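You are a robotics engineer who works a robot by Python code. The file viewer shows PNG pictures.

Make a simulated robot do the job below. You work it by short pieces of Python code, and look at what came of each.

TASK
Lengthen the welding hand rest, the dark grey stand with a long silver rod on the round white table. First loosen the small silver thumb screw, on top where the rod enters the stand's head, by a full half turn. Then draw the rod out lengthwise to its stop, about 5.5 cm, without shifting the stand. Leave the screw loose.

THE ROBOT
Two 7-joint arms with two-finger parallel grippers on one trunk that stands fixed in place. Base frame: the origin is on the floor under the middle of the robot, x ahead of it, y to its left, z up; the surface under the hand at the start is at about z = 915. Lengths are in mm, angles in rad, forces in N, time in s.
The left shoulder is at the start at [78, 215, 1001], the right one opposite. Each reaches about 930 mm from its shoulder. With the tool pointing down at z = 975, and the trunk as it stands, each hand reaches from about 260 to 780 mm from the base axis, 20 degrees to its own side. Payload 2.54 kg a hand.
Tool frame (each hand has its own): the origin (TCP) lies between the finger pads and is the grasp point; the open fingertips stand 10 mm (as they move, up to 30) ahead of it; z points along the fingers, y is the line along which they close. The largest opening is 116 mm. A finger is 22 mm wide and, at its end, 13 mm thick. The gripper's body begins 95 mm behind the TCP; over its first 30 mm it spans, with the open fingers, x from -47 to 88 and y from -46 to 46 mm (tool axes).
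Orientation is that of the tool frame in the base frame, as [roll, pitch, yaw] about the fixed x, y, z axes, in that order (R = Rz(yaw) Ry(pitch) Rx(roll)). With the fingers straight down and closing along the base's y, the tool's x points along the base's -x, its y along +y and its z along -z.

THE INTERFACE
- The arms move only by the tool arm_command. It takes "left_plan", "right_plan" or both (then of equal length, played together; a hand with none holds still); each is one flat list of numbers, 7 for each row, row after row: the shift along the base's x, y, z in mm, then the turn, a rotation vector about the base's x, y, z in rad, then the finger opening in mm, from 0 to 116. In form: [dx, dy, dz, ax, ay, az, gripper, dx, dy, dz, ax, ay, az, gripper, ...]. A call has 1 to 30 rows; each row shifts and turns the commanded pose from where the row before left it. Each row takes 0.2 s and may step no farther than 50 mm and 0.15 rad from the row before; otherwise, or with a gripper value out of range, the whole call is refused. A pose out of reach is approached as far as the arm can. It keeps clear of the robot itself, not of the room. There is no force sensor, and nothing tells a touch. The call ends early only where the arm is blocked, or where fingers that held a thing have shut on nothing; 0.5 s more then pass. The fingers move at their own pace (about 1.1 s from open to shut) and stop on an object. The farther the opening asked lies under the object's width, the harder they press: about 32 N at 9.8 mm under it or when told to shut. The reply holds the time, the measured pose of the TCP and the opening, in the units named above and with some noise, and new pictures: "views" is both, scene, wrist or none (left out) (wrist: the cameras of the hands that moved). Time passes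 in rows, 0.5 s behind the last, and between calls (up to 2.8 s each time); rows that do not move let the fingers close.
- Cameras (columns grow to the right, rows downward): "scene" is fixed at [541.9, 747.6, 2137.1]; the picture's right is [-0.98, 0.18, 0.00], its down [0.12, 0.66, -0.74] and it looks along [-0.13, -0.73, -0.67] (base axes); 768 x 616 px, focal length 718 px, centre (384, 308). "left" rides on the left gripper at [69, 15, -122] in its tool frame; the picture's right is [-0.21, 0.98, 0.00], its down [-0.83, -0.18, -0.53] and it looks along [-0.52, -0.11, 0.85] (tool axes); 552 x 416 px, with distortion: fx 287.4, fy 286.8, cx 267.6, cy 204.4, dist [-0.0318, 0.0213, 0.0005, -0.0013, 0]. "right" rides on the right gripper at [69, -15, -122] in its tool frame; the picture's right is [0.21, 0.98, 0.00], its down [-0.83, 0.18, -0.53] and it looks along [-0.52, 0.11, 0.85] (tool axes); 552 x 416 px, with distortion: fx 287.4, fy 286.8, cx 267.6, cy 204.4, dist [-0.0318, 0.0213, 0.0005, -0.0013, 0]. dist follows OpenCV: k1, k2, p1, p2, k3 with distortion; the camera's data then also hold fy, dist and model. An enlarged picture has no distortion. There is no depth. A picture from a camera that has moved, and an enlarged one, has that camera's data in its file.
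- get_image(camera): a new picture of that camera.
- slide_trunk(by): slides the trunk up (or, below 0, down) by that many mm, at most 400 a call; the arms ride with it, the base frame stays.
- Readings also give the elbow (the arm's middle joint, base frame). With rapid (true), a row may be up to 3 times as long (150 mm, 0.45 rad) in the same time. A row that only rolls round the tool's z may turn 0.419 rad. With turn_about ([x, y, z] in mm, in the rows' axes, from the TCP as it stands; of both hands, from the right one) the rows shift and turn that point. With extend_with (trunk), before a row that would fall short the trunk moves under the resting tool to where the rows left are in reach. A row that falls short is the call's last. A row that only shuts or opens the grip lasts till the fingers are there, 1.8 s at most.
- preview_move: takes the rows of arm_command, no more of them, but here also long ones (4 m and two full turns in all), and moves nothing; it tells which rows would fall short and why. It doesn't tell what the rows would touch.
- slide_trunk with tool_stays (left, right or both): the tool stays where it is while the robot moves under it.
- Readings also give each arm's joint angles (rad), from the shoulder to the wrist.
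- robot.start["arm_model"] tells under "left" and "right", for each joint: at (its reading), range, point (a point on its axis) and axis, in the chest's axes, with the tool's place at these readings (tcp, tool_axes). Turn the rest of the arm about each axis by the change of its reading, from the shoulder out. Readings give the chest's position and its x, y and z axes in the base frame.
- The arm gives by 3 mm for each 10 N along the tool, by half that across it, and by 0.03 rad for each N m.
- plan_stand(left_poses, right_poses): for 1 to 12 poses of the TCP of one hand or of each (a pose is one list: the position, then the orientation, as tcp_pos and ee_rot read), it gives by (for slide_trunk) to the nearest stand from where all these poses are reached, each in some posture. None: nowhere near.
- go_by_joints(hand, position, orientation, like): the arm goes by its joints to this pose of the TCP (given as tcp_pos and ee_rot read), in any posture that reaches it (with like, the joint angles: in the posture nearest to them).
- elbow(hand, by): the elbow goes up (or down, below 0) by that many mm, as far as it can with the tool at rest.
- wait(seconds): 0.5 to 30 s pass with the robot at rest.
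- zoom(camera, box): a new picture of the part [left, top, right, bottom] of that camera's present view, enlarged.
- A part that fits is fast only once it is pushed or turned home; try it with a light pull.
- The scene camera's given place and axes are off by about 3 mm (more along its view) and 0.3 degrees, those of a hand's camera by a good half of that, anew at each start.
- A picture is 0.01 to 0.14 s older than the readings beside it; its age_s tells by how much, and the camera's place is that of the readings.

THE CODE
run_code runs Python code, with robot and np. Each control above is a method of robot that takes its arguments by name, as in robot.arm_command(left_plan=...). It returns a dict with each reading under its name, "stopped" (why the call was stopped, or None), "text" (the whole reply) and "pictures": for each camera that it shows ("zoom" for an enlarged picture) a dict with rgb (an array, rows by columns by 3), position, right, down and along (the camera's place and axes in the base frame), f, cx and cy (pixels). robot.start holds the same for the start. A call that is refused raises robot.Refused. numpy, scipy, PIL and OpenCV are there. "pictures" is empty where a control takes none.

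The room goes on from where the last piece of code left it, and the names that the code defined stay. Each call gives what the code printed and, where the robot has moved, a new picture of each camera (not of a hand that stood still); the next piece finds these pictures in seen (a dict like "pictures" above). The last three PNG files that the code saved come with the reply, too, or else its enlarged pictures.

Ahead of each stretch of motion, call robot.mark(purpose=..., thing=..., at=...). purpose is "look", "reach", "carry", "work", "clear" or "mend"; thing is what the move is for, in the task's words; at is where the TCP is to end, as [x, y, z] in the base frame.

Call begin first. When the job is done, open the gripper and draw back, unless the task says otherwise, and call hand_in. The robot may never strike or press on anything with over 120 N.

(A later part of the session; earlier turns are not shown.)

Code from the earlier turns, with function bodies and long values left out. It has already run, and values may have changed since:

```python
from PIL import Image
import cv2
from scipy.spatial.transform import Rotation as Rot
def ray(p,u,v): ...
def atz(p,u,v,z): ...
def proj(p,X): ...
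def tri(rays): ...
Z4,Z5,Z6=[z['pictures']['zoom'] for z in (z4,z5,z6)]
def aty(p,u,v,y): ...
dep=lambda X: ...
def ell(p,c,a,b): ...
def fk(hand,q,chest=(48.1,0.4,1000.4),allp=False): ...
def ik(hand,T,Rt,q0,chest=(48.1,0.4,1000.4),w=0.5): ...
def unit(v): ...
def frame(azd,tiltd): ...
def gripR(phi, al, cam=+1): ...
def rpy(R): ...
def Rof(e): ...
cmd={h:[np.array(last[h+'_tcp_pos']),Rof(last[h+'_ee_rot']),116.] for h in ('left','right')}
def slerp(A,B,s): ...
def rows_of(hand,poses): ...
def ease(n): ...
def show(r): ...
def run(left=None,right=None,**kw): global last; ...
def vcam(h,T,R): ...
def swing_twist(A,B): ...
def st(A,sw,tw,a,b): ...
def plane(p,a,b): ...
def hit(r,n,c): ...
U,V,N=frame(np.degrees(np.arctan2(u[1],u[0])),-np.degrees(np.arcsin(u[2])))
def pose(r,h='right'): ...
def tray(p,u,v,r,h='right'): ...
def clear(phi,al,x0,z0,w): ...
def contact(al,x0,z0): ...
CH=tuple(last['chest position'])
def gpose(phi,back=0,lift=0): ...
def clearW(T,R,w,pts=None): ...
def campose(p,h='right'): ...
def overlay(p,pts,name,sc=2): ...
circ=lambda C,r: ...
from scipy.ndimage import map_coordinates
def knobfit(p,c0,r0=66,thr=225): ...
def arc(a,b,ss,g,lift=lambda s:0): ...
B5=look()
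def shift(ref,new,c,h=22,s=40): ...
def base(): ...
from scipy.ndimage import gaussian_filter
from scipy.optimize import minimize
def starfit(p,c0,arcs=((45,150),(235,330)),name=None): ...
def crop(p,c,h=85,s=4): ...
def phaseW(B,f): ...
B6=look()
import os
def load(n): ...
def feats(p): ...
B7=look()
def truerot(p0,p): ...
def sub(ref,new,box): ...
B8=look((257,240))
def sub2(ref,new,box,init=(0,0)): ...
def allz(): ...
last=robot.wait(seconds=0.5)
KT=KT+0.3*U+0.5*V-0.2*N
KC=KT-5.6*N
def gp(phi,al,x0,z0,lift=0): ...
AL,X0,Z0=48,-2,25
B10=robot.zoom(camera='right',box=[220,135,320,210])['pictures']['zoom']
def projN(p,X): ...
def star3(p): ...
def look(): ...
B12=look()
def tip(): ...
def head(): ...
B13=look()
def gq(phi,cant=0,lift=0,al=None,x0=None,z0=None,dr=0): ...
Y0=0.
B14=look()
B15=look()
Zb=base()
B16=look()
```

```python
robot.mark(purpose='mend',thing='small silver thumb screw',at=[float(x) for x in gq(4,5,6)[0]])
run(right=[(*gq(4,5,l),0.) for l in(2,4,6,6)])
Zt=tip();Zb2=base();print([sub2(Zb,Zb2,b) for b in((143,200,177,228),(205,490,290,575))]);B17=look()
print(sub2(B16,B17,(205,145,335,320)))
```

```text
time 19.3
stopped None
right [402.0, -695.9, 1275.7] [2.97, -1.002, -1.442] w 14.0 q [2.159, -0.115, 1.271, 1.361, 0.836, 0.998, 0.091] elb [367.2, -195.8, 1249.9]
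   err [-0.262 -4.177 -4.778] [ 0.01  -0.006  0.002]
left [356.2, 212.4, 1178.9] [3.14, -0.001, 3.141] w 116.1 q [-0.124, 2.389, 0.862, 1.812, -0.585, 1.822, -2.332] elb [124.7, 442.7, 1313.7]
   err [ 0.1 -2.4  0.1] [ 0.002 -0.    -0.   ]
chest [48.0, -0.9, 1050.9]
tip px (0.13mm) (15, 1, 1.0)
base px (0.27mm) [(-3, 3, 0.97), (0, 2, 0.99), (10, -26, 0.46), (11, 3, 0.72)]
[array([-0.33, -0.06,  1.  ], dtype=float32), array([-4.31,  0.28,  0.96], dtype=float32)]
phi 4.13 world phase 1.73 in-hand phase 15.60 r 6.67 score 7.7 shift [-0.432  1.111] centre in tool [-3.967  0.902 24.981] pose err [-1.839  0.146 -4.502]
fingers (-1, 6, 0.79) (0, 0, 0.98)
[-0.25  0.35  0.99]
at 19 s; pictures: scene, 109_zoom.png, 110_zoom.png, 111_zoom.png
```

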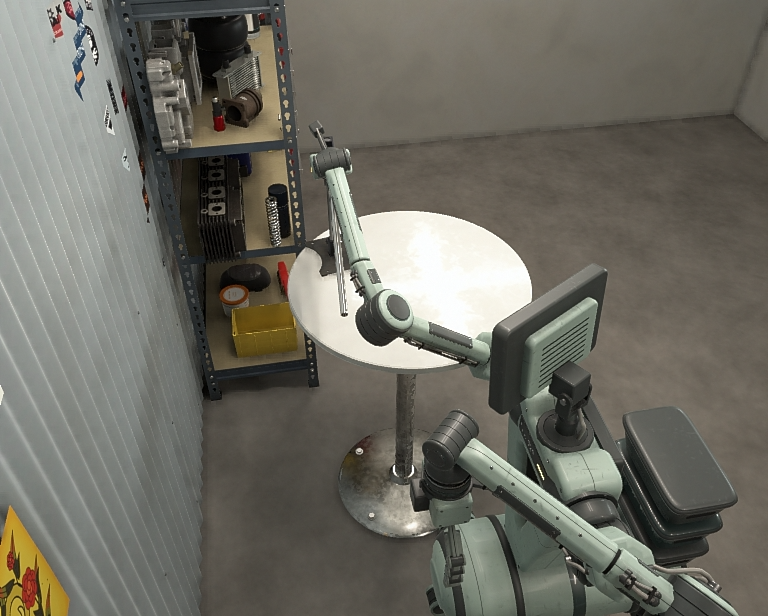

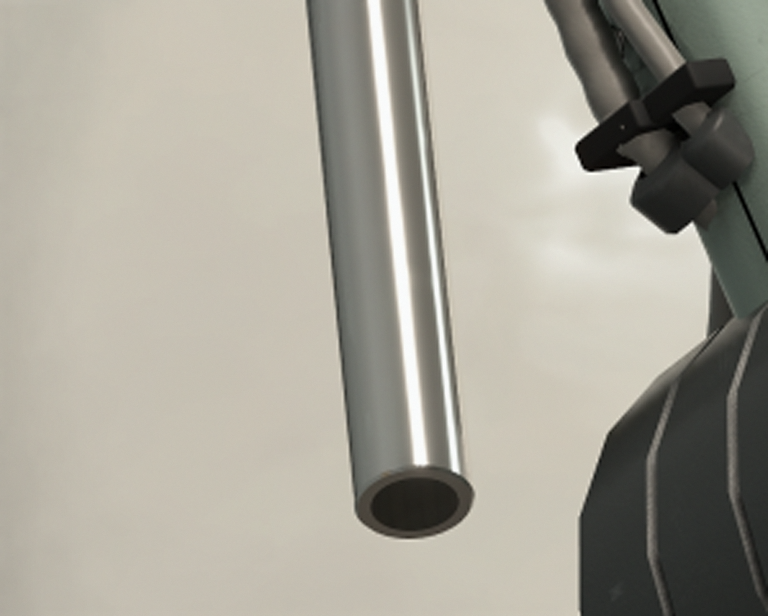

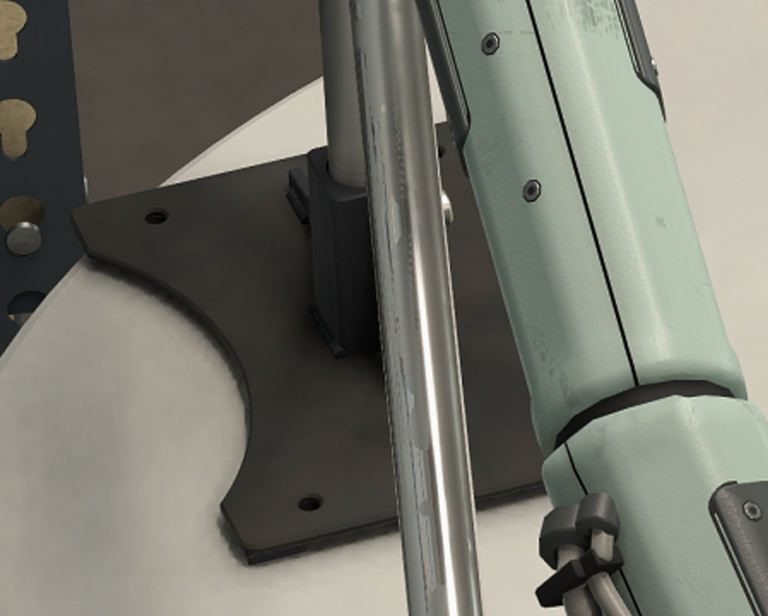

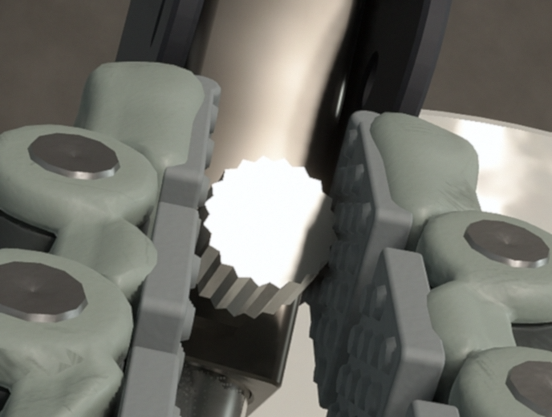

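```python
R17=robot.get_image(camera='right')['pictures']['right']
H17=robot.zoom(camera='right',box=[180,15,380,215])['pictures']['zoom']
robot.mark(purpose='mend',thing='small silver thumb screw',at=[float(x) for x in gq(4,5,0)[0]])
run(right=[(*gq(4,5,l),0.) for l in(3,0,0)])
Zt=tip();B18=look()
H18=robot.zoom(camera='right',box=[180,15,380,215])['pictures']['zoom']
g=lambda p:(255*(p['rgb']/255.)**0.6).astype('uint8')
Image.fromarray(np.vstack([np.hstack([g(B14),g(B16)]),np.hstack([g(B17),g(B18)])])).save('o1.png')
Image.fromarray(np.hstack([H17['rgb'],H18['rgb']])).save('o2.png')
```

```text
time 20.4
stopped None
right [401.3, -694.2, 1273.5] [2.97, -1.015, -1.436] w 14.0 q [2.154, -0.122, 1.274, 1.381, 0.843, 0.979, 0.084] elb [367.9, -193.6, 1251.4]
   err [-0.884 -1.401 -1.076] [-0.003 -0.008  0.008]
left [356.3, 214.2, 1179.4] [-3.141, -0.001, 3.141] w 116.1 q [-0.124, 2.389, 0.86, 1.813, -0.585, 1.82, -2.332] elb [124.7, 442.7, 1313.7]
   err [ 0.2 -0.6  0.6] [0. 0. 0.]
chest [48.1, -0.4, 1051.4]
tip px (0.13mm) (18, 16, 1.0)
phi 4.39 world phase 1.73 in-hand phase 15.35 r 6.67 score 7.6 shift [0.219 0.942] centre in tool [-3.764  0.865 24.524] pose err [-1.182  0.188  0.88 ]
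fingers (-1, 6, 0.79) (0, 0, 0.98)
at 20 s; pictures: scene, o1.png, o2.png
```

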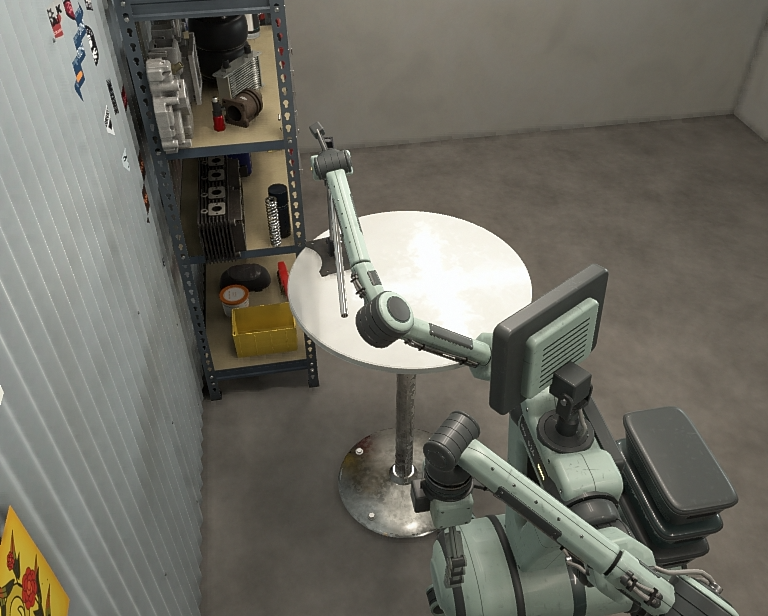

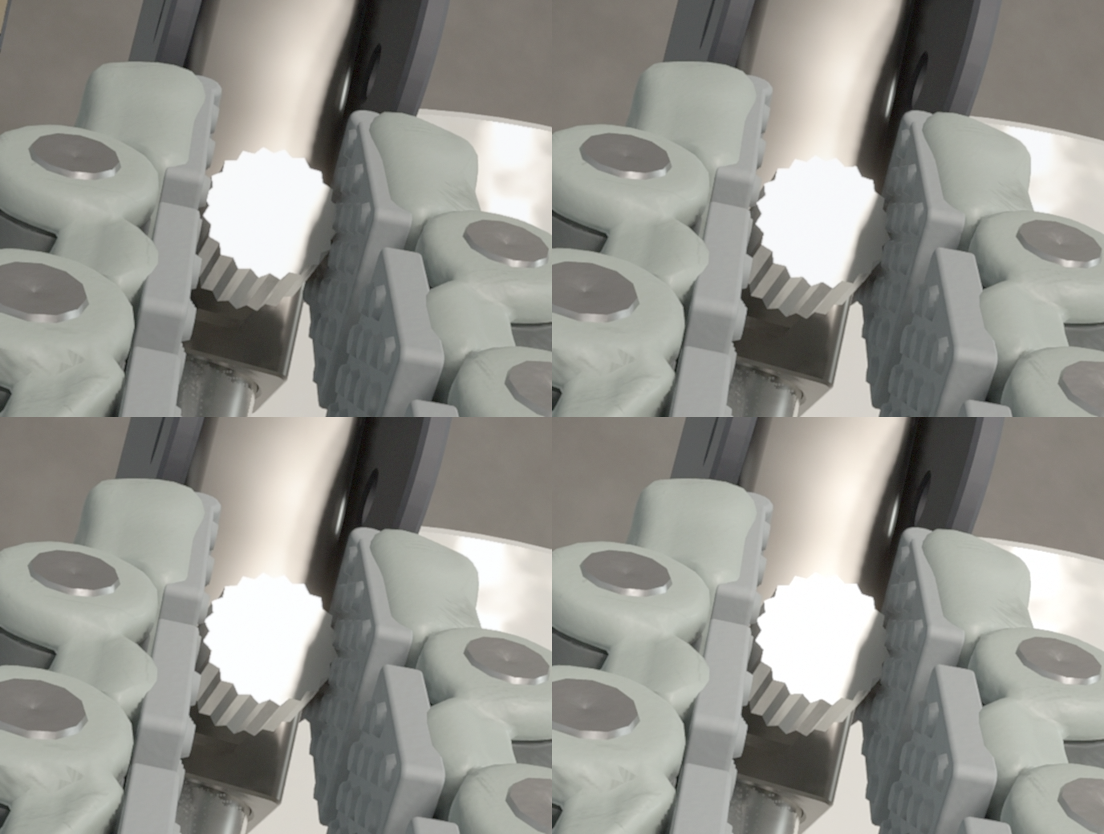

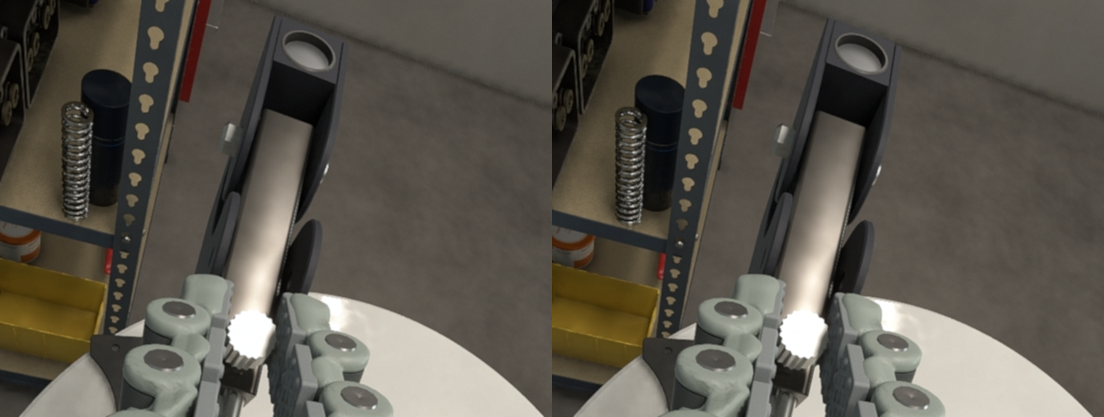

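```python
def rect(p,C,half=16,res=0.25):
    g=np.arange(-half,half+1e-6,res);a,b=np.meshgrid(g,g)
    X=C+a.reshape(-1,1)*V+b.reshape(-1,1)*U-p['position']
    c=np.c_[X@p['right'],X@p['down'],X@p['along']]
    Km=np.array([[p['f'],0,p['cx']],[0,p.get('fy',p['f']),p['cy']],[0,0,1]])
    uv=cv2.projectPoints(c,np.zeros(3),np.zeros(3),Km,np.array(p.get('dist',np.zeros(5)),float))[0][:,0]
    return map_coordinates(p['rgb'].astype(float).mean(axis=2),[uv[:,1],uv[:,0]],order=3,mode='nearest').reshape(a.shape).astype('float32')
fulls=[load(f[:-5]) for f in sorted(os.listdir('pics')) if f.endswith('right.json')]
import io,contextlib
ringC=KT-113*U-14*N
ims=[];ref=None
for nm,B in dict(B5=B5,B6=B6,B7=B7,B8=B8,B10=B10,B12=B12,B14=B14,B15=B15,B16=B16,B17=B17,B18=B18).items():
    m=[p for p in fulls if np.linalg.norm(p['position']-B['position'])<0.05]
    if not m: print(nm,'none');continue
    with contextlib.redirect_stdout(io.StringIO()): x=star3(B)
    im=rect(m[0],ringC+x[0]*U+x[1]*V);ims.append(im)
    if ref is None: ref=rect(H18,ringC+0.2*U+0.94*V)
    W=np.array([[1,0,20],[0,1,20]],'float32')
    try:
        cc,W=cv2.findTransformECC(ref[20:-20,20:-20].copy(),im,W,cv2.MOTION_TRANSLATION,(3,200,1e-6),None,9)
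    except Exception as e: print(nm,'fail');continue
    dv=(W[0,2]-20)*0.25;az=-np.degrees(dv/113)
    print(nm,'head az %.2f knob %.2f rel %.2f cc %.2f'%(az,x[2]*10%18,x[2]*10%18-az,cc))
Image.fromarray(np.clip(np.hstack(ims)*1.5,0,255).astype('uint8')).save('o1.png')
```

```text
B5 head az -0.22 knob 0.74 rel 0.97 cc 0.77
B6 head az -0.34 knob 0.78 rel 1.12 cc 0.91
B7 head az -0.37 knob 0.59 rel 0.95 cc 0.90
B8 head az -0.23 knob 0.75 rel 0.97 cc 0.88
B10 head az -0.07 knob 0.78 rel 0.85 cc 0.98
B12 head az -0.10 knob 1.05 rel 1.15 cc 0.97
B14 head az 0.05 knob 1.45 rel 1.39 cc 0.97
B15 head az 0.40 knob 2.10 rel 1.71 cc 0.93
B16 head az 0.43 knob 1.79 rel 1.36 cc 0.98
B17 head az 0.04 knob 1.73 rel 1.69 cc 0.97
B18 head az 0.08 knob 1.73 rel 1.65 cc 0.98
at 20 s; pictures: o1.png
```

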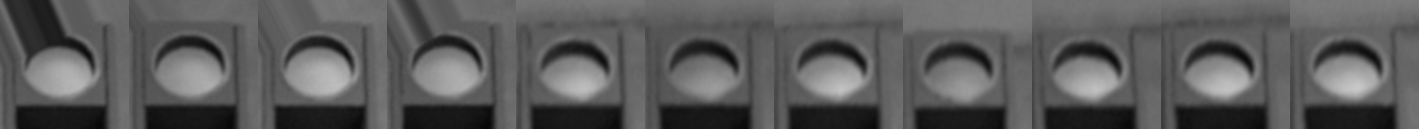

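```python
KT=KT+0.1*U+0.3*V-0.15*N;KC=KT-5.6*N
robot.mark(purpose='work',thing='small silver thumb screw',at=[float(x) for x in gq(12,5,0)[0]])
run(right=[(*gq(4+8*(i+1)/25,5,0),0.) for i in range(25)])
Zt=tip();B19=look()
```

```text
time 25.6
stopped None
right [399.4, -694.3, 1274.3] [2.918, -1.015, -1.267] w 14.0 q [2.224, -0.155, 1.335, 1.457, 0.895, 0.892, -0.101] elb [354.2, -180.5, 1265.6]
   err [-0.076 -1.654 -0.131] [-0.009 -0.007 -0.005]
left [356.5, 214.3, 1179.1] [-3.141, -0.001, 3.141] w 116.1 q [-0.122, 2.389, 0.86, 1.813, -0.585, 1.82, -2.332] elb [124.7, 442.7, 1313.7]
   err [ 0.4 -0.5  0.3] [0. 0. 0.]
chest [48.4, -0.4, 1051.3]
tip px (0.13mm) (22, 22, 0.98)
phi 11.68 world phase 3.74 in-hand phase 10.06 r 6.59 score 7.8 shift [ 1.258 -0.581] centre in tool [-3.114  0.648 22.998] pose err [-0.63  -1.509 -0.723]
fingers (-2, 7, 0.77) (0, 0, 0.97)
at 26 s; pictures: scene, right, 121_zoom.png, 122_zoom.png
```

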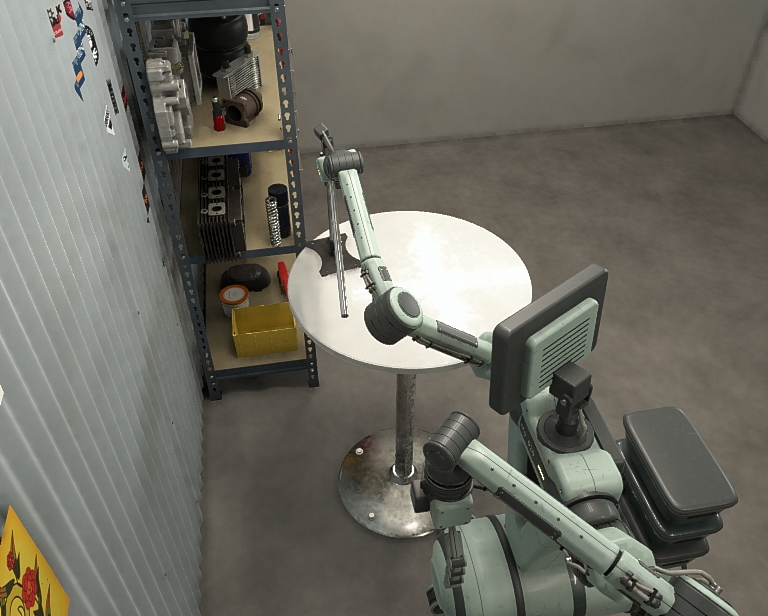

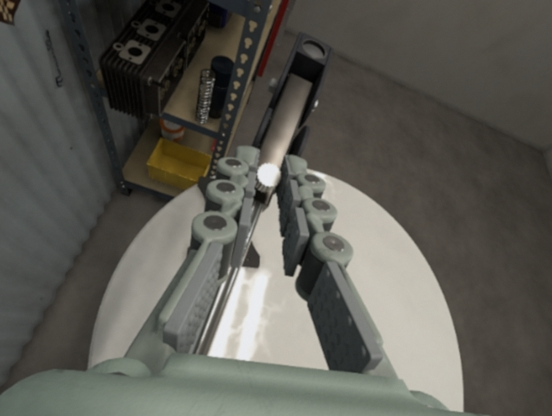

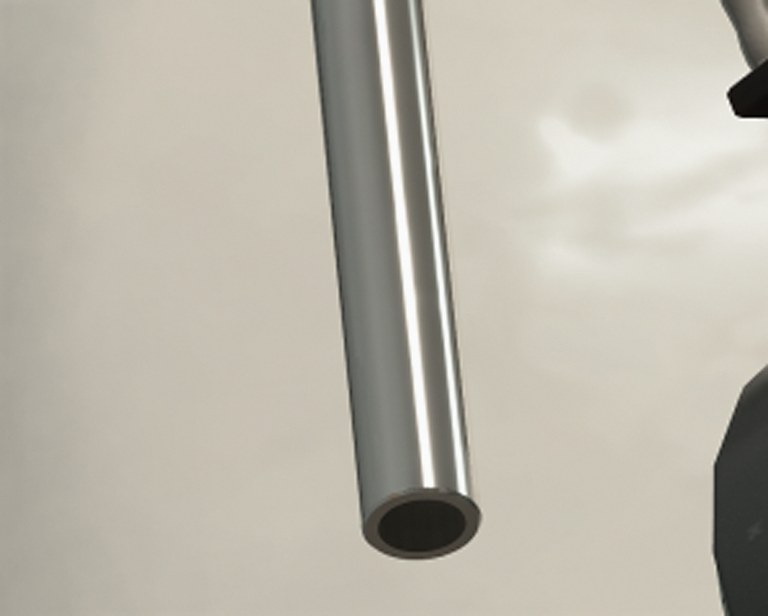

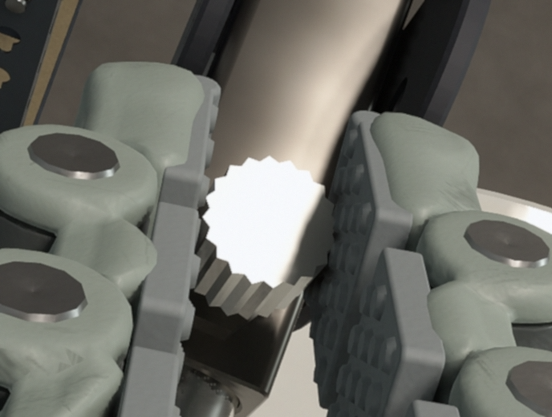

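```python
U,V,N=frame(86.2,10.7);F=np.c_[U,V,N];KT=KT-0.3*N+0.2*U;KC=KT-5.6*N;print(KT)
boxp=np.array([[-14.3+0.19*d,v,0.2-d] for v in(-14.5,-12.5,-10.5,10.5,12.5,14.5) for d in range(0,26)]+[[-14.3-d,v,0.2-0.19*d] for v in(-14.5,-12.5,-10.5,10.5,12.5,14.5) for d in range(0,30)])
tube=np.array([[a,v,-25.7] for a in np.arange(-30,10.1,1) for v in np.arange(-9.5,9.6,1)]+[[a,7.8*np.sin(t),-35.1+7.8*np.cos(t)] for a in range(10,120,2) for t in np.arange(-1.2,1.3,0.3)]+[[5*np.cos(a),5*np.sin(a),-21.5] for a in np.arange(0,6.28,0.3)])
stem=np.array([[2.5*np.cos(a),2.5*np.sin(a),h] for a in np.arange(0,6.28,0.3) for h in range(-22,-11)])
knob=np.array([[7*np.cos(a),7*np.sin(a),h] for a in np.arange(0,6.28,0.1) for h in(0,-3,-6,-9,-11.3)])
def cl(T,R,w): return [clearW(T,R,w,p) for p in(boxp,tube,stem,knob)]
G=dict(al=20,x0=-5,z0=26.7)
q=np.array(last['right_joint angles'])
for phi in (35,45,60,75,90,105,120,135,150,160):
    T,R=gq(phi,40,**G);q,e=ik('right',T,R,q,CH);P=fk('right',q,CH,True)[2]
    print(phi,cl(T,R,17.5),cl(T,R,23),round(e,1),q.round(2),P[3].round(),round(np.linalg.norm(P[5]-P[1])))
path=[(*gq(12+36*s,5+35*s,5*np.sin(np.pi*s),48-28*s,-2-3*s,25+1.7*s),24.) for s in ease(8)]
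for p in path: print(cl(*p))
print(np.abs(np.array(rows_of('right',path)).reshape(-1,7)).max(axis=0),robot.preview_move(right_plan=rows_of('right',path))['text'])
```

```text
[ 400.135 -711.772 1264.852]
35 [4.2, 2.5, 1.9, 0.0] [4.6, 2.1, 3.9, 2.5] 0.0 [ 2.15  0.08  1.28  0.93  0.55  1.38 -0.37] [ 367. -261. 1244.] 635
45 [3.3, 3.1, 1.8, 0.0] [4.0, 2.7, 3.9, 2.5] 0.0 [ 2.18 -0.01  1.33  1.1   0.58  1.21 -0.56] [ 362. -229. 1255.] 609
60 [2.4, 4.2, 1.8, 0.0] [2.5, 2.8, 3.9, 2.5] 0.0 [ 2.29 -0.11  1.43  1.29  0.63  1.01 -0.87] [ 340. -197. 1283.] 575
75 [2.2, 3.9, 1.8, 0.0] [2.2, 2.0, 3.9, 2.5] 0.0 [ 2.45 -0.15  1.56  1.42  0.68  0.86 -1.2 ] [ 301. -183. 1320.] 549
90 [4.8, 3.8, 1.8, 0.0] [4.8, 2.9, 3.9, 2.5] 0.0 [ 2.64 -0.13  1.69  1.48  0.7   0.78 -1.53] [ 248. -191. 1356.] 536
105 [4.7, 2.8, 1.9, 0.0] [4.7, 2.8, 3.9, 2.5] 0.0 [ 2.82 -0.05  1.81  1.48  0.69  0.79 -1.83] [ 192. -216. 1382.] 537
120 [3.8, 2.4, 1.9, 0.0] [3.8, 2.0, 3.9, 2.5] 0.0 [ 2.96  0.06  1.88  1.41  0.66  0.88 -2.07] [ 146. -254. 1392.] 551
135 [2.2, 3.4, 1.8, 0.0] [2.2, 3.0, 3.9, 2.5] 0.0 [ 2.97  0.16  1.83  1.28  0.77  1.1  -2.36] [ 143. -290. 1387.] 577
150 [2.5, 4.5, 1.8, 0.0] [2.5, 4.5, 3.9, 2.5] 0.0 [ 2.97  0.3   1.81  1.08  0.79  1.33 -2.54] [ 140. -337. 1373.] 612
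160 [4.6, 4.7, 1.8, 0.0] [4.6, 4.7, 3.9, 2.5] 0.0 [ 2.97  0.42  1.84  0.9   0.76  1.5  -2.62] [ 138. -374. 1357.] 638
[0.8, 8.3, 8.4, 4.2]
[1.9, 9.1, 7.8, 3.5]
[3.3, 10.0, 7.1, 2.6]
[4.4, 10.1, 6.4, 1.9]
[4.6, 8.6, 5.7, 1.3]
[4.4, 6.3, 5.1, 1.5]
[4.0, 4.1, 4.5, 2.4]
[3.8, 3.0, 4.3, 3.0]
[ 2.     0.422  3.044  0.043  0.127  0.056 24.   ] every row is in reach
at 26 s; pictures: scene
```

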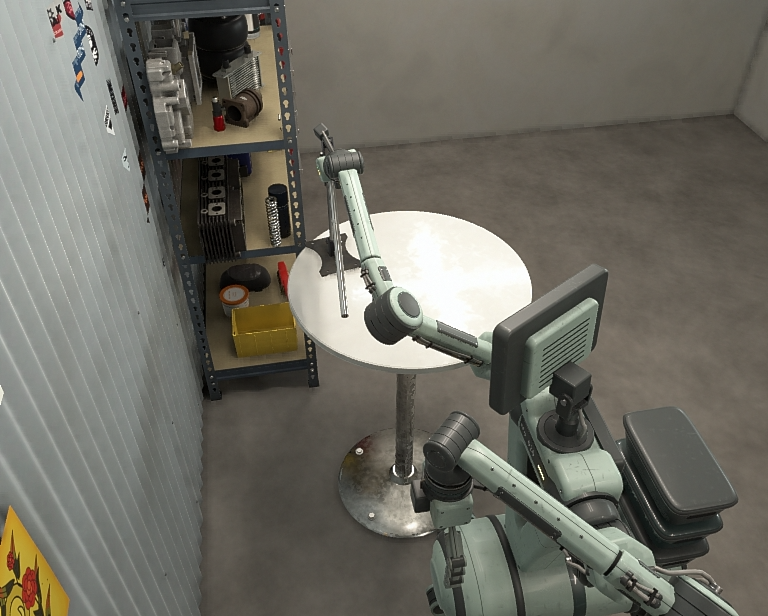

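```python
path=[(*gq(12,5,0),20.)]+[(*gq(12+33*s,5+35*s,5*np.sin(np.pi*s**0.6),48-28*s,-2-3*s,25+1.7*s),26.) for s in ease(8)]
robot.mark(purpose='mend',thing='small silver thumb screw',at=[float(x) for x in path[-1][0]])
run(right=path)
AL,X0,Z0=20,-5,26.7
Zt=tip();Zh=head();B20=look()
pts=circ(KT,6.95)+circ(KT-11.3*N,6.95)+[KT+10*U+v*V-25.7*N for v in np.linspace(-9.5,9.5,20)]
overlay(B20,pts,'o1.png')
```

```text
time 28.5
stopped None
right [409.9, -697.4, 1276.2] [2.237, -0.366, -0.563] w 26.0 q [2.199, -0.023, 1.363, 1.114, 0.546, 1.189, -0.548] elb [358.1, -229.1, 1260.1]
   err [-0.442 -2.811 -0.478] [-0.008 -0.002  0.004]
left [356.3, 214.2, 1179.3] [-3.141, -0.001, 3.141] w 116.1 q [-0.122, 2.389, 0.862, 1.812, -0.585, 1.822, -2.332] elb [124.1, 440.3, 1310.9]
   err [ 0.2 -0.6  0.5] [0. 0. 0.]
chest [47.5, -1.0, 1050.2]
tip px (0.13mm) (22, 23, 0.99)
head px (0.24mm) [-1.62  3.22  0.99] None
phi 44.93 world phase 3.58 in-hand phase 12.64 r 6.62 score 4.2 shift [-0.819 -0.082] centre in tool [-6.531  0.29  25.495] pose err [-2.071 -1.104 -0.692]
fingers (-65, -19, 0.68) (58, 7, 0.72)
at 29 s; pictures: scene, right, o1.png
```

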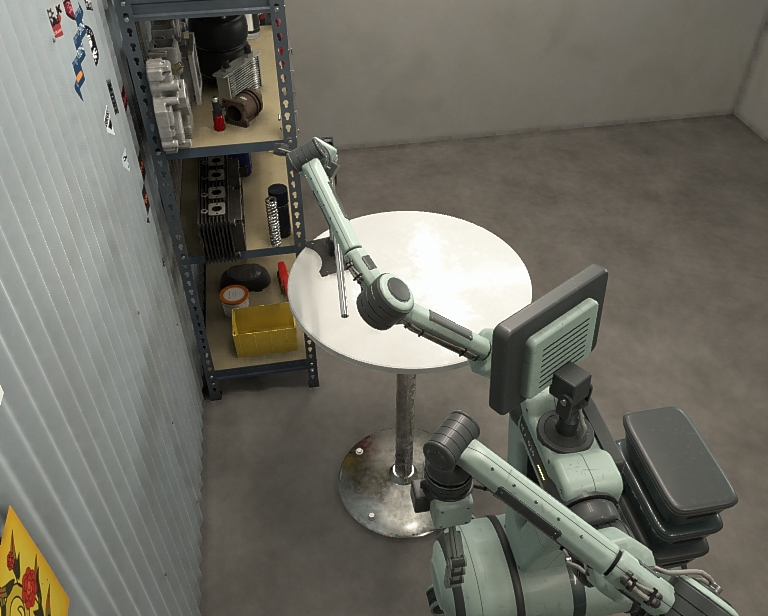

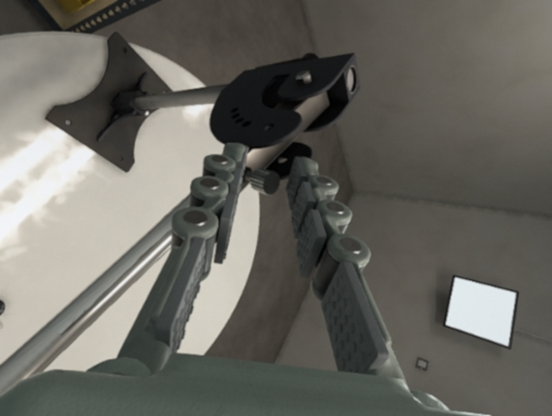

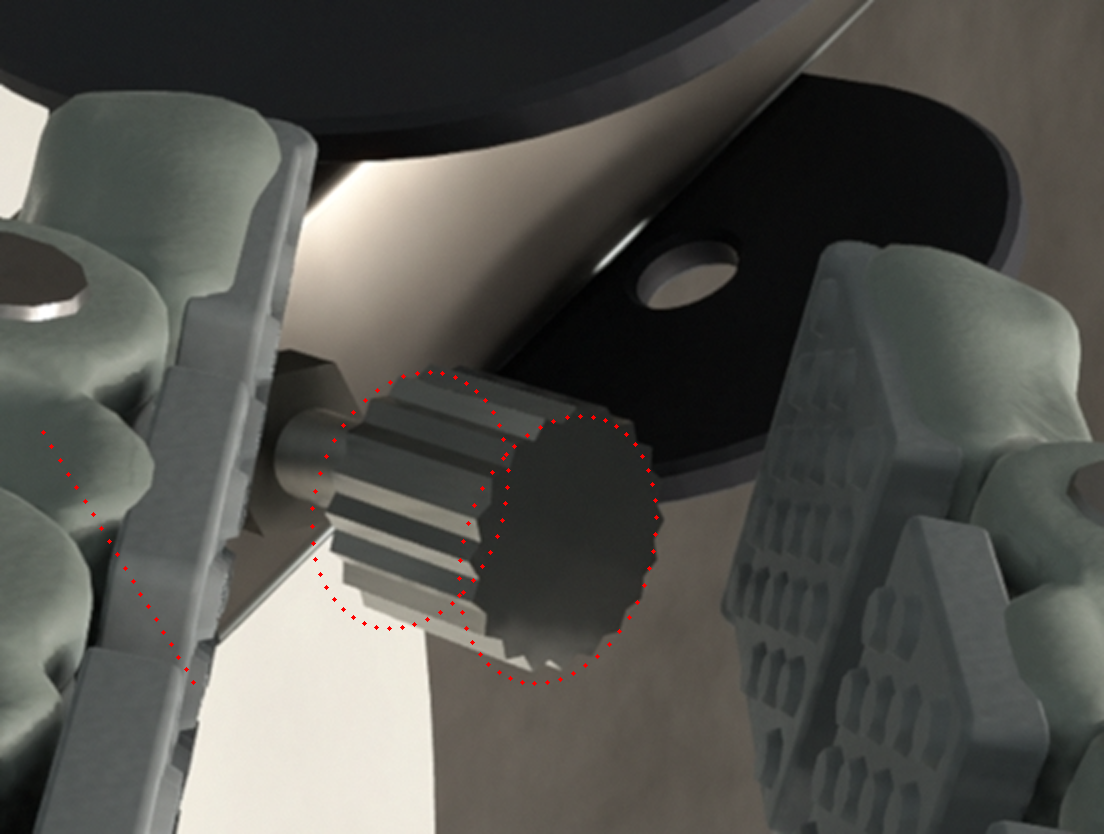

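```python
CANT=40
robot.mark(purpose='work',thing='small silver thumb screw',at=[float(x) for x in gq(150,CANT)[0]])
run(right=[(*gq(45,CANT),0.)])
B21=look()
run(right=[(*gq(45+8*(i+1)/8,CANT),0.) for i in range(8)])
Zt=tip();B22=look()
```

```text
time 29.5
stopped None
right [409.9, -697.3, 1275.8] [2.239, -0.364, -0.563] w 17.1 q [2.199, -0.023, 1.365, 1.114, 0.546, 1.189, -0.548] elb [358.1, -229.1, 1260.1]
   err [-0.442 -2.711 -0.878] [-0.006 -0.001  0.005]
left [356.4, 214.2, 1179.3] [-3.141, -0.001, 3.141] w 116.1 q [-0.122, 2.389, 0.862, 1.812, -0.585, 1.822, -2.332] elb [121.3, 444.6, 1313.2]
   err [ 0.3 -0.6  0.5] [0. 0. 0.]
chest [47.6, -1.0, 1050.1]
phi 44.95 world phase 3.34 in-hand phase 12.39 r 6.60 score 5.0 shift [-0.779  0.011] centre in tool [-6.461  0.663 25.396] pose err [-1.889 -1.134 -0.999]
fingers (-15, -5, 0.69) (9, 0, 0.75)
time 31.6
stopped None
right [406.3, -696.2, 1274.8] [2.23, -0.335, -0.427] w 17.1 q [2.25, -0.073, 1.41, 1.22, 0.572, 1.079, -0.709] elb [350.0, -208.4, 1274.4]
   err [-1.9   -2.846 -1.672] [-0.001  0.002  0.001]
left [356.4, 214.1, 1179.3] [-3.141, -0.001, 3.141] w 116.1 q [-0.122, 2.389, 0.862, 1.812, -0.585, 1.822, -2.332] elb [123.5, 442.6, 1313.2]
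   err [ 0.3 -0.7  0.5] [0. 0. 0.]
chest [47.6, -1.1, 1050.1]
tip px (0.13mm) (61, 21, 0.99)
phi 53.12 world phase 4.94 in-hand phase 5.82 r 6.55 score 4.8 shift [1.114 0.941] centre in tool [-5.968  0.42  23.772] pose err [-0.992  0.225 -2.119]
fingers (-15, -6, 0.72) (7, -1, 0.77)
at 32 s; pictures: scene, right, 132_zoom.png, 134_zoom.png, 135_zoom.png
```

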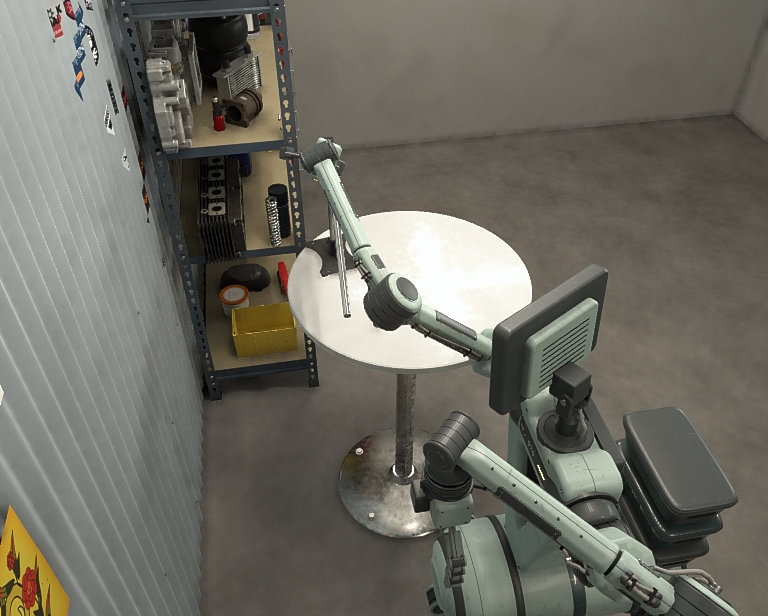

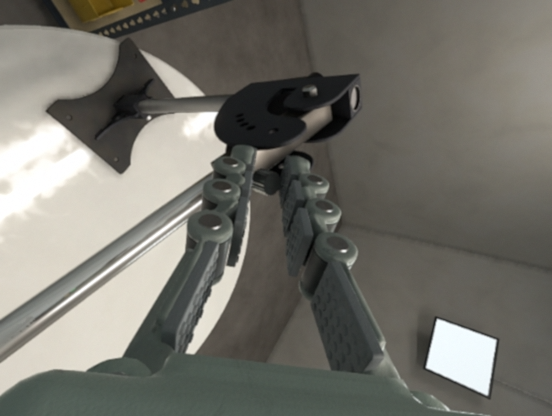

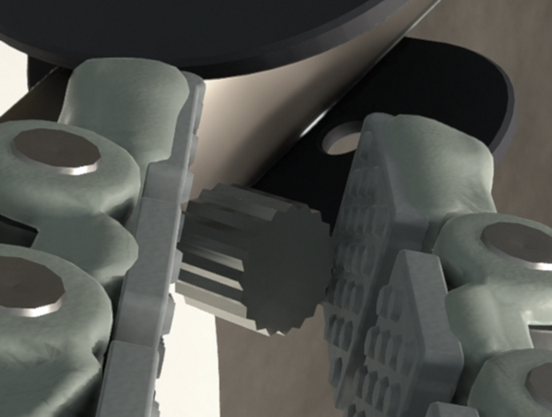

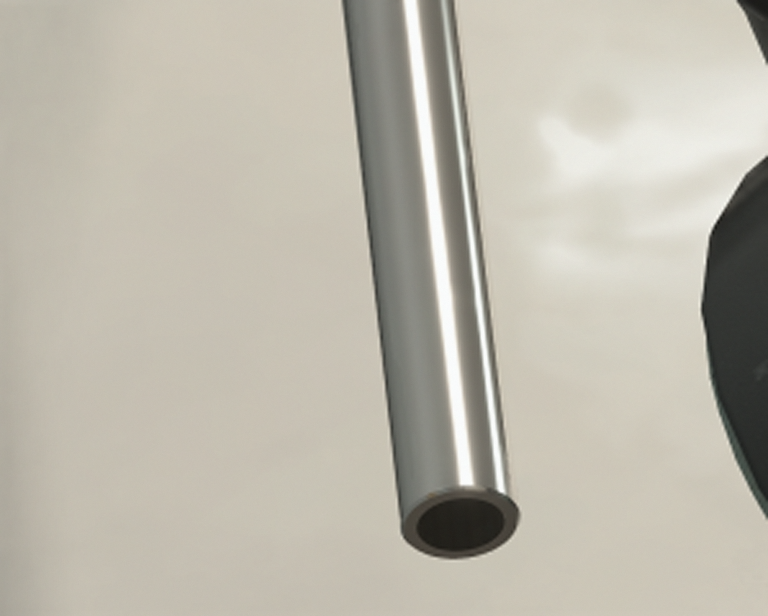

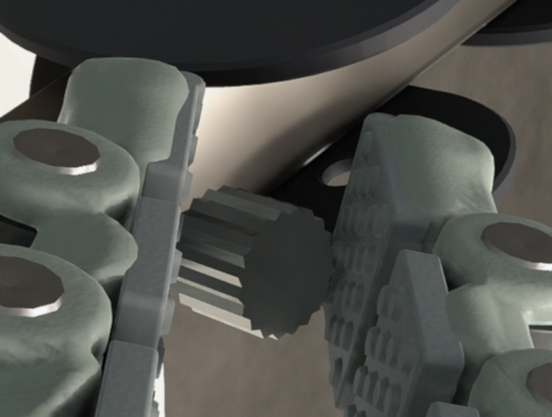

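```python
PHI=53.;OFF=np.zeros(3);hist=[]
def gw(phi,lift=0):
    T,R=gq(phi,CANT,lift);return T+F@OFF,R
def meas(expect):
    global Bl
    Zt=robot.zoom(camera='scene',box=[320,282,365,322])['pictures']['zoom']
    a=cv2.cvtColor(Z6['rgb'],cv2.COLOR_RGB2GRAY)[440:548,330:470];b=cv2.cvtColor(Zt['rgb'],cv2.COLOR_RGB2GRAY)
    _,mx,_,l=cv2.minMaxLoc(cv2.matchTemplate(b,a,cv2.TM_CCOEFF_NORMED));dx,dy=l[0]-330,l[1]-440
    if mx<0.9 and hist: dx,dy=hist[-1]['dx'],hist[-1]['dy']
    Bl=robot.zoom(camera='right',box=[220,135,320,210])['pictures']['zoom']
    with contextlib.redirect_stdout(io.StringIO()): x=star3(Bl)
    Tm,Rm=campose(Bl);yd=np.degrees(np.arctan2(Rm[:,1]@V,Rm[:,1]@U));ph=(yd-90)%360
    rel=x[2]*10+0.18-0.0152*dx;rel+=18*round((expect-rel)/18)
    c=Rm.T@(KC+x[0]*U+x[1]*V-Tm)
    h=dict(t=last['time'],phi=ph,rel=rel,dx=dx,dy=dy,c=c,x=x)
    rate=(rel-hist[-1]['rel'])/max(0.01,h['t']-hist[-1]['t']) if hist else 0
    hist.append(h)
    print('t %.1f phi %.1f screw %.1f rate %.2f tip (%d,%d,%.2f) w %.1f r %.2f'%(h['t'],ph,rel,rate,dx,dy,mx,last['right_width'],x[3]),'shift',x[:2].round(1),'tool',c.round(1),'err',(F.T@(Tm-cmd['right'][0])).round(1))
    return h
def quiet(**k):
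    with contextlib.redirect_stdout(io.StringIO()): r=run(**k)
    if r['stopped']: print('STOPPED',r['stopped'])
    return r
def turn(d,n=30,g=0.,doff=(0,0,0)):
    global PHI,OFF
    o=OFF.copy();P=[]
    for i in range(n):
        OFF=o+np.array(doff)*(i+1)/n;P.append((*gw(PHI+d*(i+1)/n),g))
    quiet(right=P);PHI+=d
    return meas(hist[-1]['rel']+d*0.6)
meas(4)
for i in range(3): turn(4.8)
Zb=base()
Image.fromarray(g(Bl)).save('o1.png')
```

```text
t 31.6 phi 53.1 screw 4.2 rate 0.00 tip (61,21,0.99) w 17.1 r 6.55 shift [1.1 0.9] tool [-6.   0.4 23.8] err [-1.   0.2 -2.1]
t 37.8 phi 57.5 screw 5.4 rate 0.19 tip (61,22,0.99) w 17.1 r 6.58 shift [0.4 0.7] tool [-6.9  0.6 24.9] err [-1.  -1.2 -1.2]
t 43.9 phi 62.1 screw 6.9 rate 0.24 tip (34,23,1.00) w 17.1 r 6.60 shift [-0.5  1. ] tool [-7.4  0.6 25.2] err [-1.7 -1.5 -0.9]
t 50.2 phi 67.4 screw 7.7 rate 0.13 tip (14,24,0.99) w 17.1 r 6.55 shift [ 0.7 -0.8] tool [-7.2  0.5 23.7] err [-1.2 -3.  -2. ]
base px (0.27mm) [(-4, 4, 0.97), (-2, 4, 0.99), (-2, 3, 0.99), (-4, 3, 1.0)]
at 50 s; pictures: scene, right, o1.png
```

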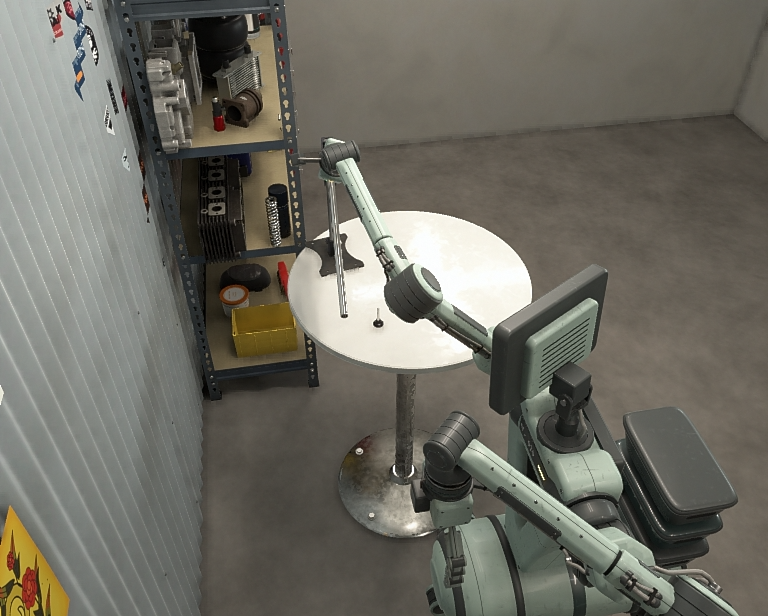

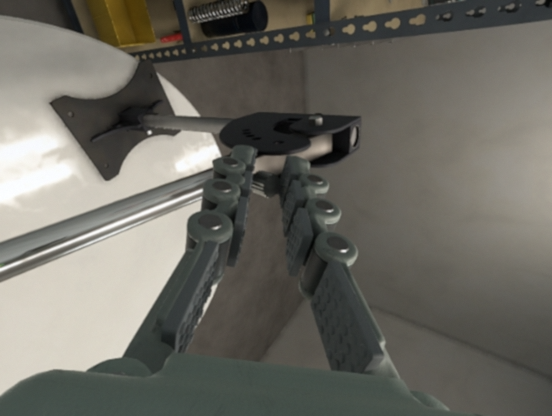

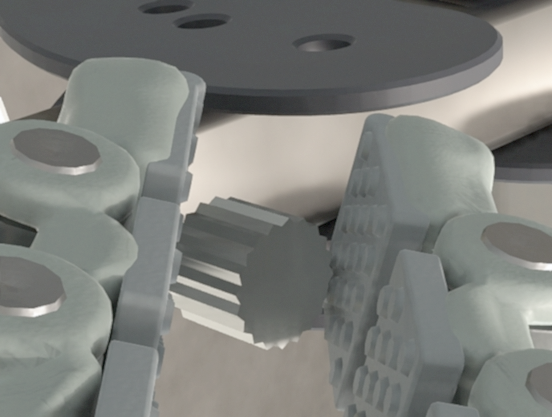

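```python
X0,Z0=-4.5,26.0
def corr(k=0.5):
    Tm,Rm=campose(Bl);e=F.T@(Tm+Rm@[X0,0,Z0]-KC);return -k*e
for i in range(3):
    h=turn(12,doff=corr())
    if h['c'][0]<-8.5 or h['c'][2]>28 or abs(h['dx'])>120 or last['right_width']<16.5: break
Zb=base();Zh=head()
Image.fromarray(g(Bl)).save('o1.png');Image.fromarray(Zh['rgb']).save('o2.png')
```

```text
t 56.4 phi 79.1 screw 9.1 rate 0.23 tip (67,17,0.98) w 16.7 r 6.65 shift [0.6 2.2] tool [-8.4  0.7 24.4] err [-0.2 -3.7 -1.2]
t 62.5 phi 90.4 screw 14.5 rate 0.88 tip (158,5,0.98) w 17.3 r 7.12 shift [2.5 1.5] tool [-2.7 -2.2 22.4] err [-2.  -1.  -2.6]
base px (0.27mm) [(-1, 5, 0.97), (18, 1, 0.98), (14, -6, 0.98), (-2, 1, 0.88)]
head px (0.24mm) [7.56 0.48 0.93] None
at 63 s; pictures: scene, right, o1.png, o2.png
```

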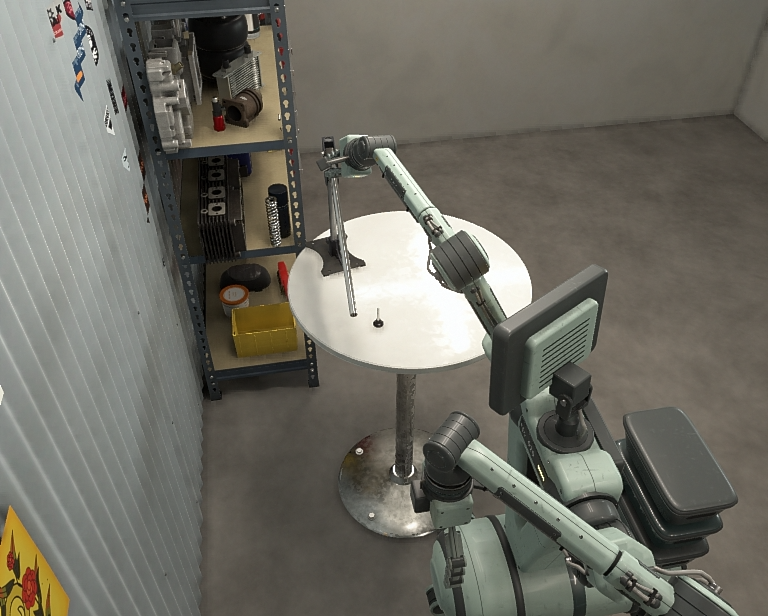

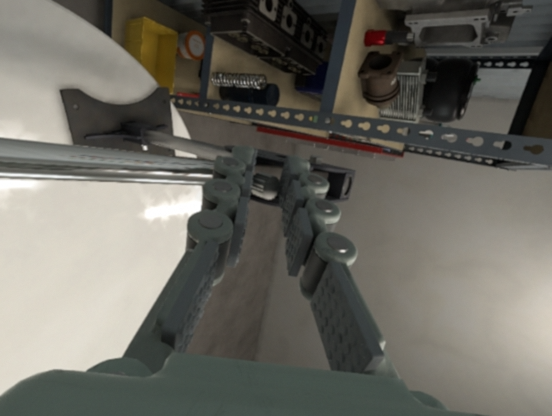

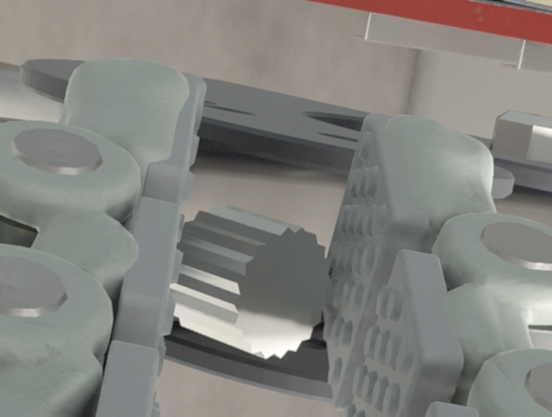

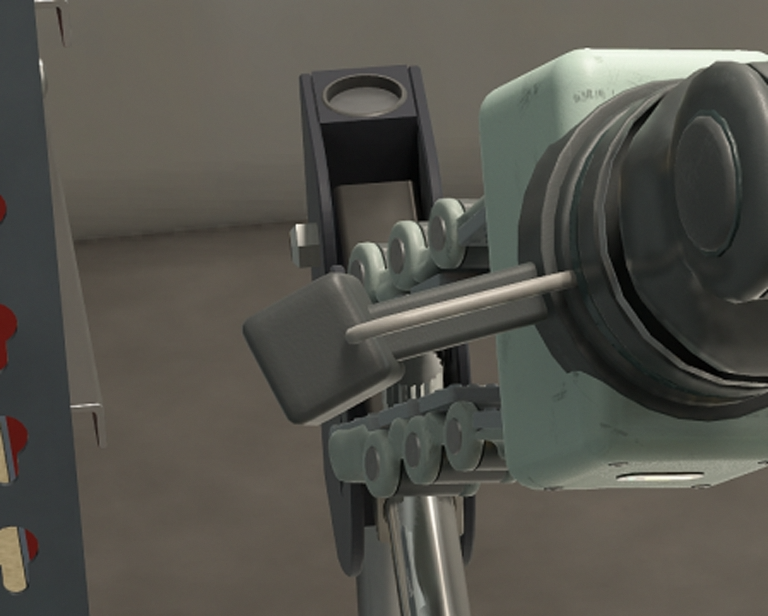

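```python
def star4(p,guess,rng=2.0):
    global KT
    k=KT.copy();KT=guess.copy()
    try:
        g_=gaussian_filter(p['rgb'].astype(float).mean(axis=2),0.8)
        ang=np.arange(0,360,0.75);D=np.outer(np.cos(np.radians(ang)),U)+np.outer(np.sin(np.radians(ang)),V)
        def sc(x):
            t=np.abs(((ang-x[2]*10)%18)/9-1);r=x[3]+0.65*(t-0.5);C=KT+x[0]*U+x[1]*V
            a=projN(p,C+D*(r-0.13)[:,None]);b=projN(p,C+D*(r+0.13)[:,None])
            return -np.sqrt(np.abs(map_coordinates(g_,[a[1],a[0]],order=1)-map_coordinates(g_,[b[1],b[0]],order=1))).mean()
        gr=np.arange(-rng,rng+.01,0.2)
        c=sorted([(sc(x),x) for x in[(a,b,ph,6.6) for a in gr for b in gr for ph in np.arange(0,1.8,0.3)]])[:6]
        r=min([minimize(sc,x,method='Nelder-Mead',options=dict(initial_simplex=np.vstack([x,x+0.1*np.eye(4)]))) for _,x in c],key=lambda r:r.fun)
        x=r.x;C=KT+x[0]*U+x[1]*V
    finally: KT=k
    return C,x[2]*10%18,x[3],-r.fun
def tipxy():
    Zt=robot.zoom(camera='scene',box=[320,282,365,322])['pictures']['zoom']
    a=cv2.cvtColor(Z6['rgb'],cv2.COLOR_RGB2GRAY)[440:548,330:470];b=cv2.cvtColor(Zt['rgb'],cv2.COLOR_RGB2GRAY)
    _,mx,_,l=cv2.minMaxLoc(cv2.matchTemplate(b,a,cv2.TM_CCOEFF_NORMED));return l[0]-330,l[1]-440,mx
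def meas(expect,ctool=None,rng=2.4):
    global Bl
    dx,dy,mx=tipxy()
    if mx<0.9 and hist: dx,dy=hist[-1]['dx'],hist[-1]['dy']
    Bl=robot.zoom(camera='right',box=[220,135,320,210])['pictures']['zoom']
    Tm,Rm=campose(Bl);ph=(np.degrees(np.arctan2(Rm[:,1]@V,Rm[:,1]@U))-90+90)%360-90
    guess=hist[-1]['C'] if ctool is None else Tm+Rm@ctool+5.6*N
    guess=hit((Bl['position'],unit(guess-Bl['position'])),N,N@KT)
    C,p,r,s=star4(Bl,guess,rng)
    rel=p+0.5-0.0152*dx;rel+=18*round((expect-rel)/18)
    c=Rm.T@(C-5.6*N-Tm);h=dict(t=last['time'],phi=ph,rel=rel,dx=dx,dy=dy,c=c,C=C)
    rate=(rel-hist[-1]['rel'])/max(0.01,h['t']-hist[-1]['t']);hist.append(h)
    print('t %.1f phi %.1f screw %.2f rate %.2f tip (%d,%d,%.2f) w %.1f r %.2f sc %.1f'%(h['t'],ph,rel,rate,dx,dy,mx,last['right_width'],r,s),'shift',(F.T@(C-KT))[:2].round(1),'tool',c.round(1),'err',(F.T@(Tm-cmd['right'][0])).round(1))
    return h
hist.pop();print(OFF)
h=meas(12,[-9,0.6,24.4]);Ba=Bl
OFF=OFF+[0,-4.5,-1.0]
quiet(right=[(cmd['right'][0]*(1-s)+s*gw(PHI)[0],gw(PHI)[1],0.) for s in(0.33,0.67,1)])
h=meas(h['rel'],h['c'])
quiet(right=[(*gw(PHI),23.)])
h=meas(h['rel']);Bb=Bl
last=robot.wait(seconds=6)
h=meas(h['rel']);Zb=base()
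Image.fromarray(np.hstack([g(Bb),g(Bl)])).save('o1.png')
```

```text
[0.368 2.896 0.882]
t 62.5 phi 90.4 screw 11.00 rate 0.30 tip (158,5,0.98) w 17.3 r 6.57 sc 5.3 shift [-1.   6.1] tool [-7.8  0.5 22.9] err [-2.  -1.  -2.6]
t 63.5 phi 90.4 screw 11.47 rate 0.47 tip (91,14,0.99) w 17.3 r 6.71 sc 5.4 shift [-1.3  4.3] tool [-9.3  0.9 25.6] err [-0.1  1.4  0.5]
t 64.2 phi 91.0 screw 11.65 rate 0.25 tip (87,15,0.99) w 23.3 r 6.59 sc 6.6 shift [-0.8  1.4] tool [-9.6 -0.9 21.4] err [-3.2 -3.1 -1.4]
t 70.2 phi 91.1 screw 11.64 rate -0.00 tip (87,15,0.99) w 23.3 r 6.61 sc 6.8 shift [-1.   1.4] tool [-9.5 -0.4 21.8] err [-2.8 -2.8 -1.4]
base px (0.27mm) [(-2, 4, 0.98), (9, 2, 0.99), (6, -2, 0.98), (-4, 0, 1.0)]
at 70 s; pictures: scene, right, o1.png
```

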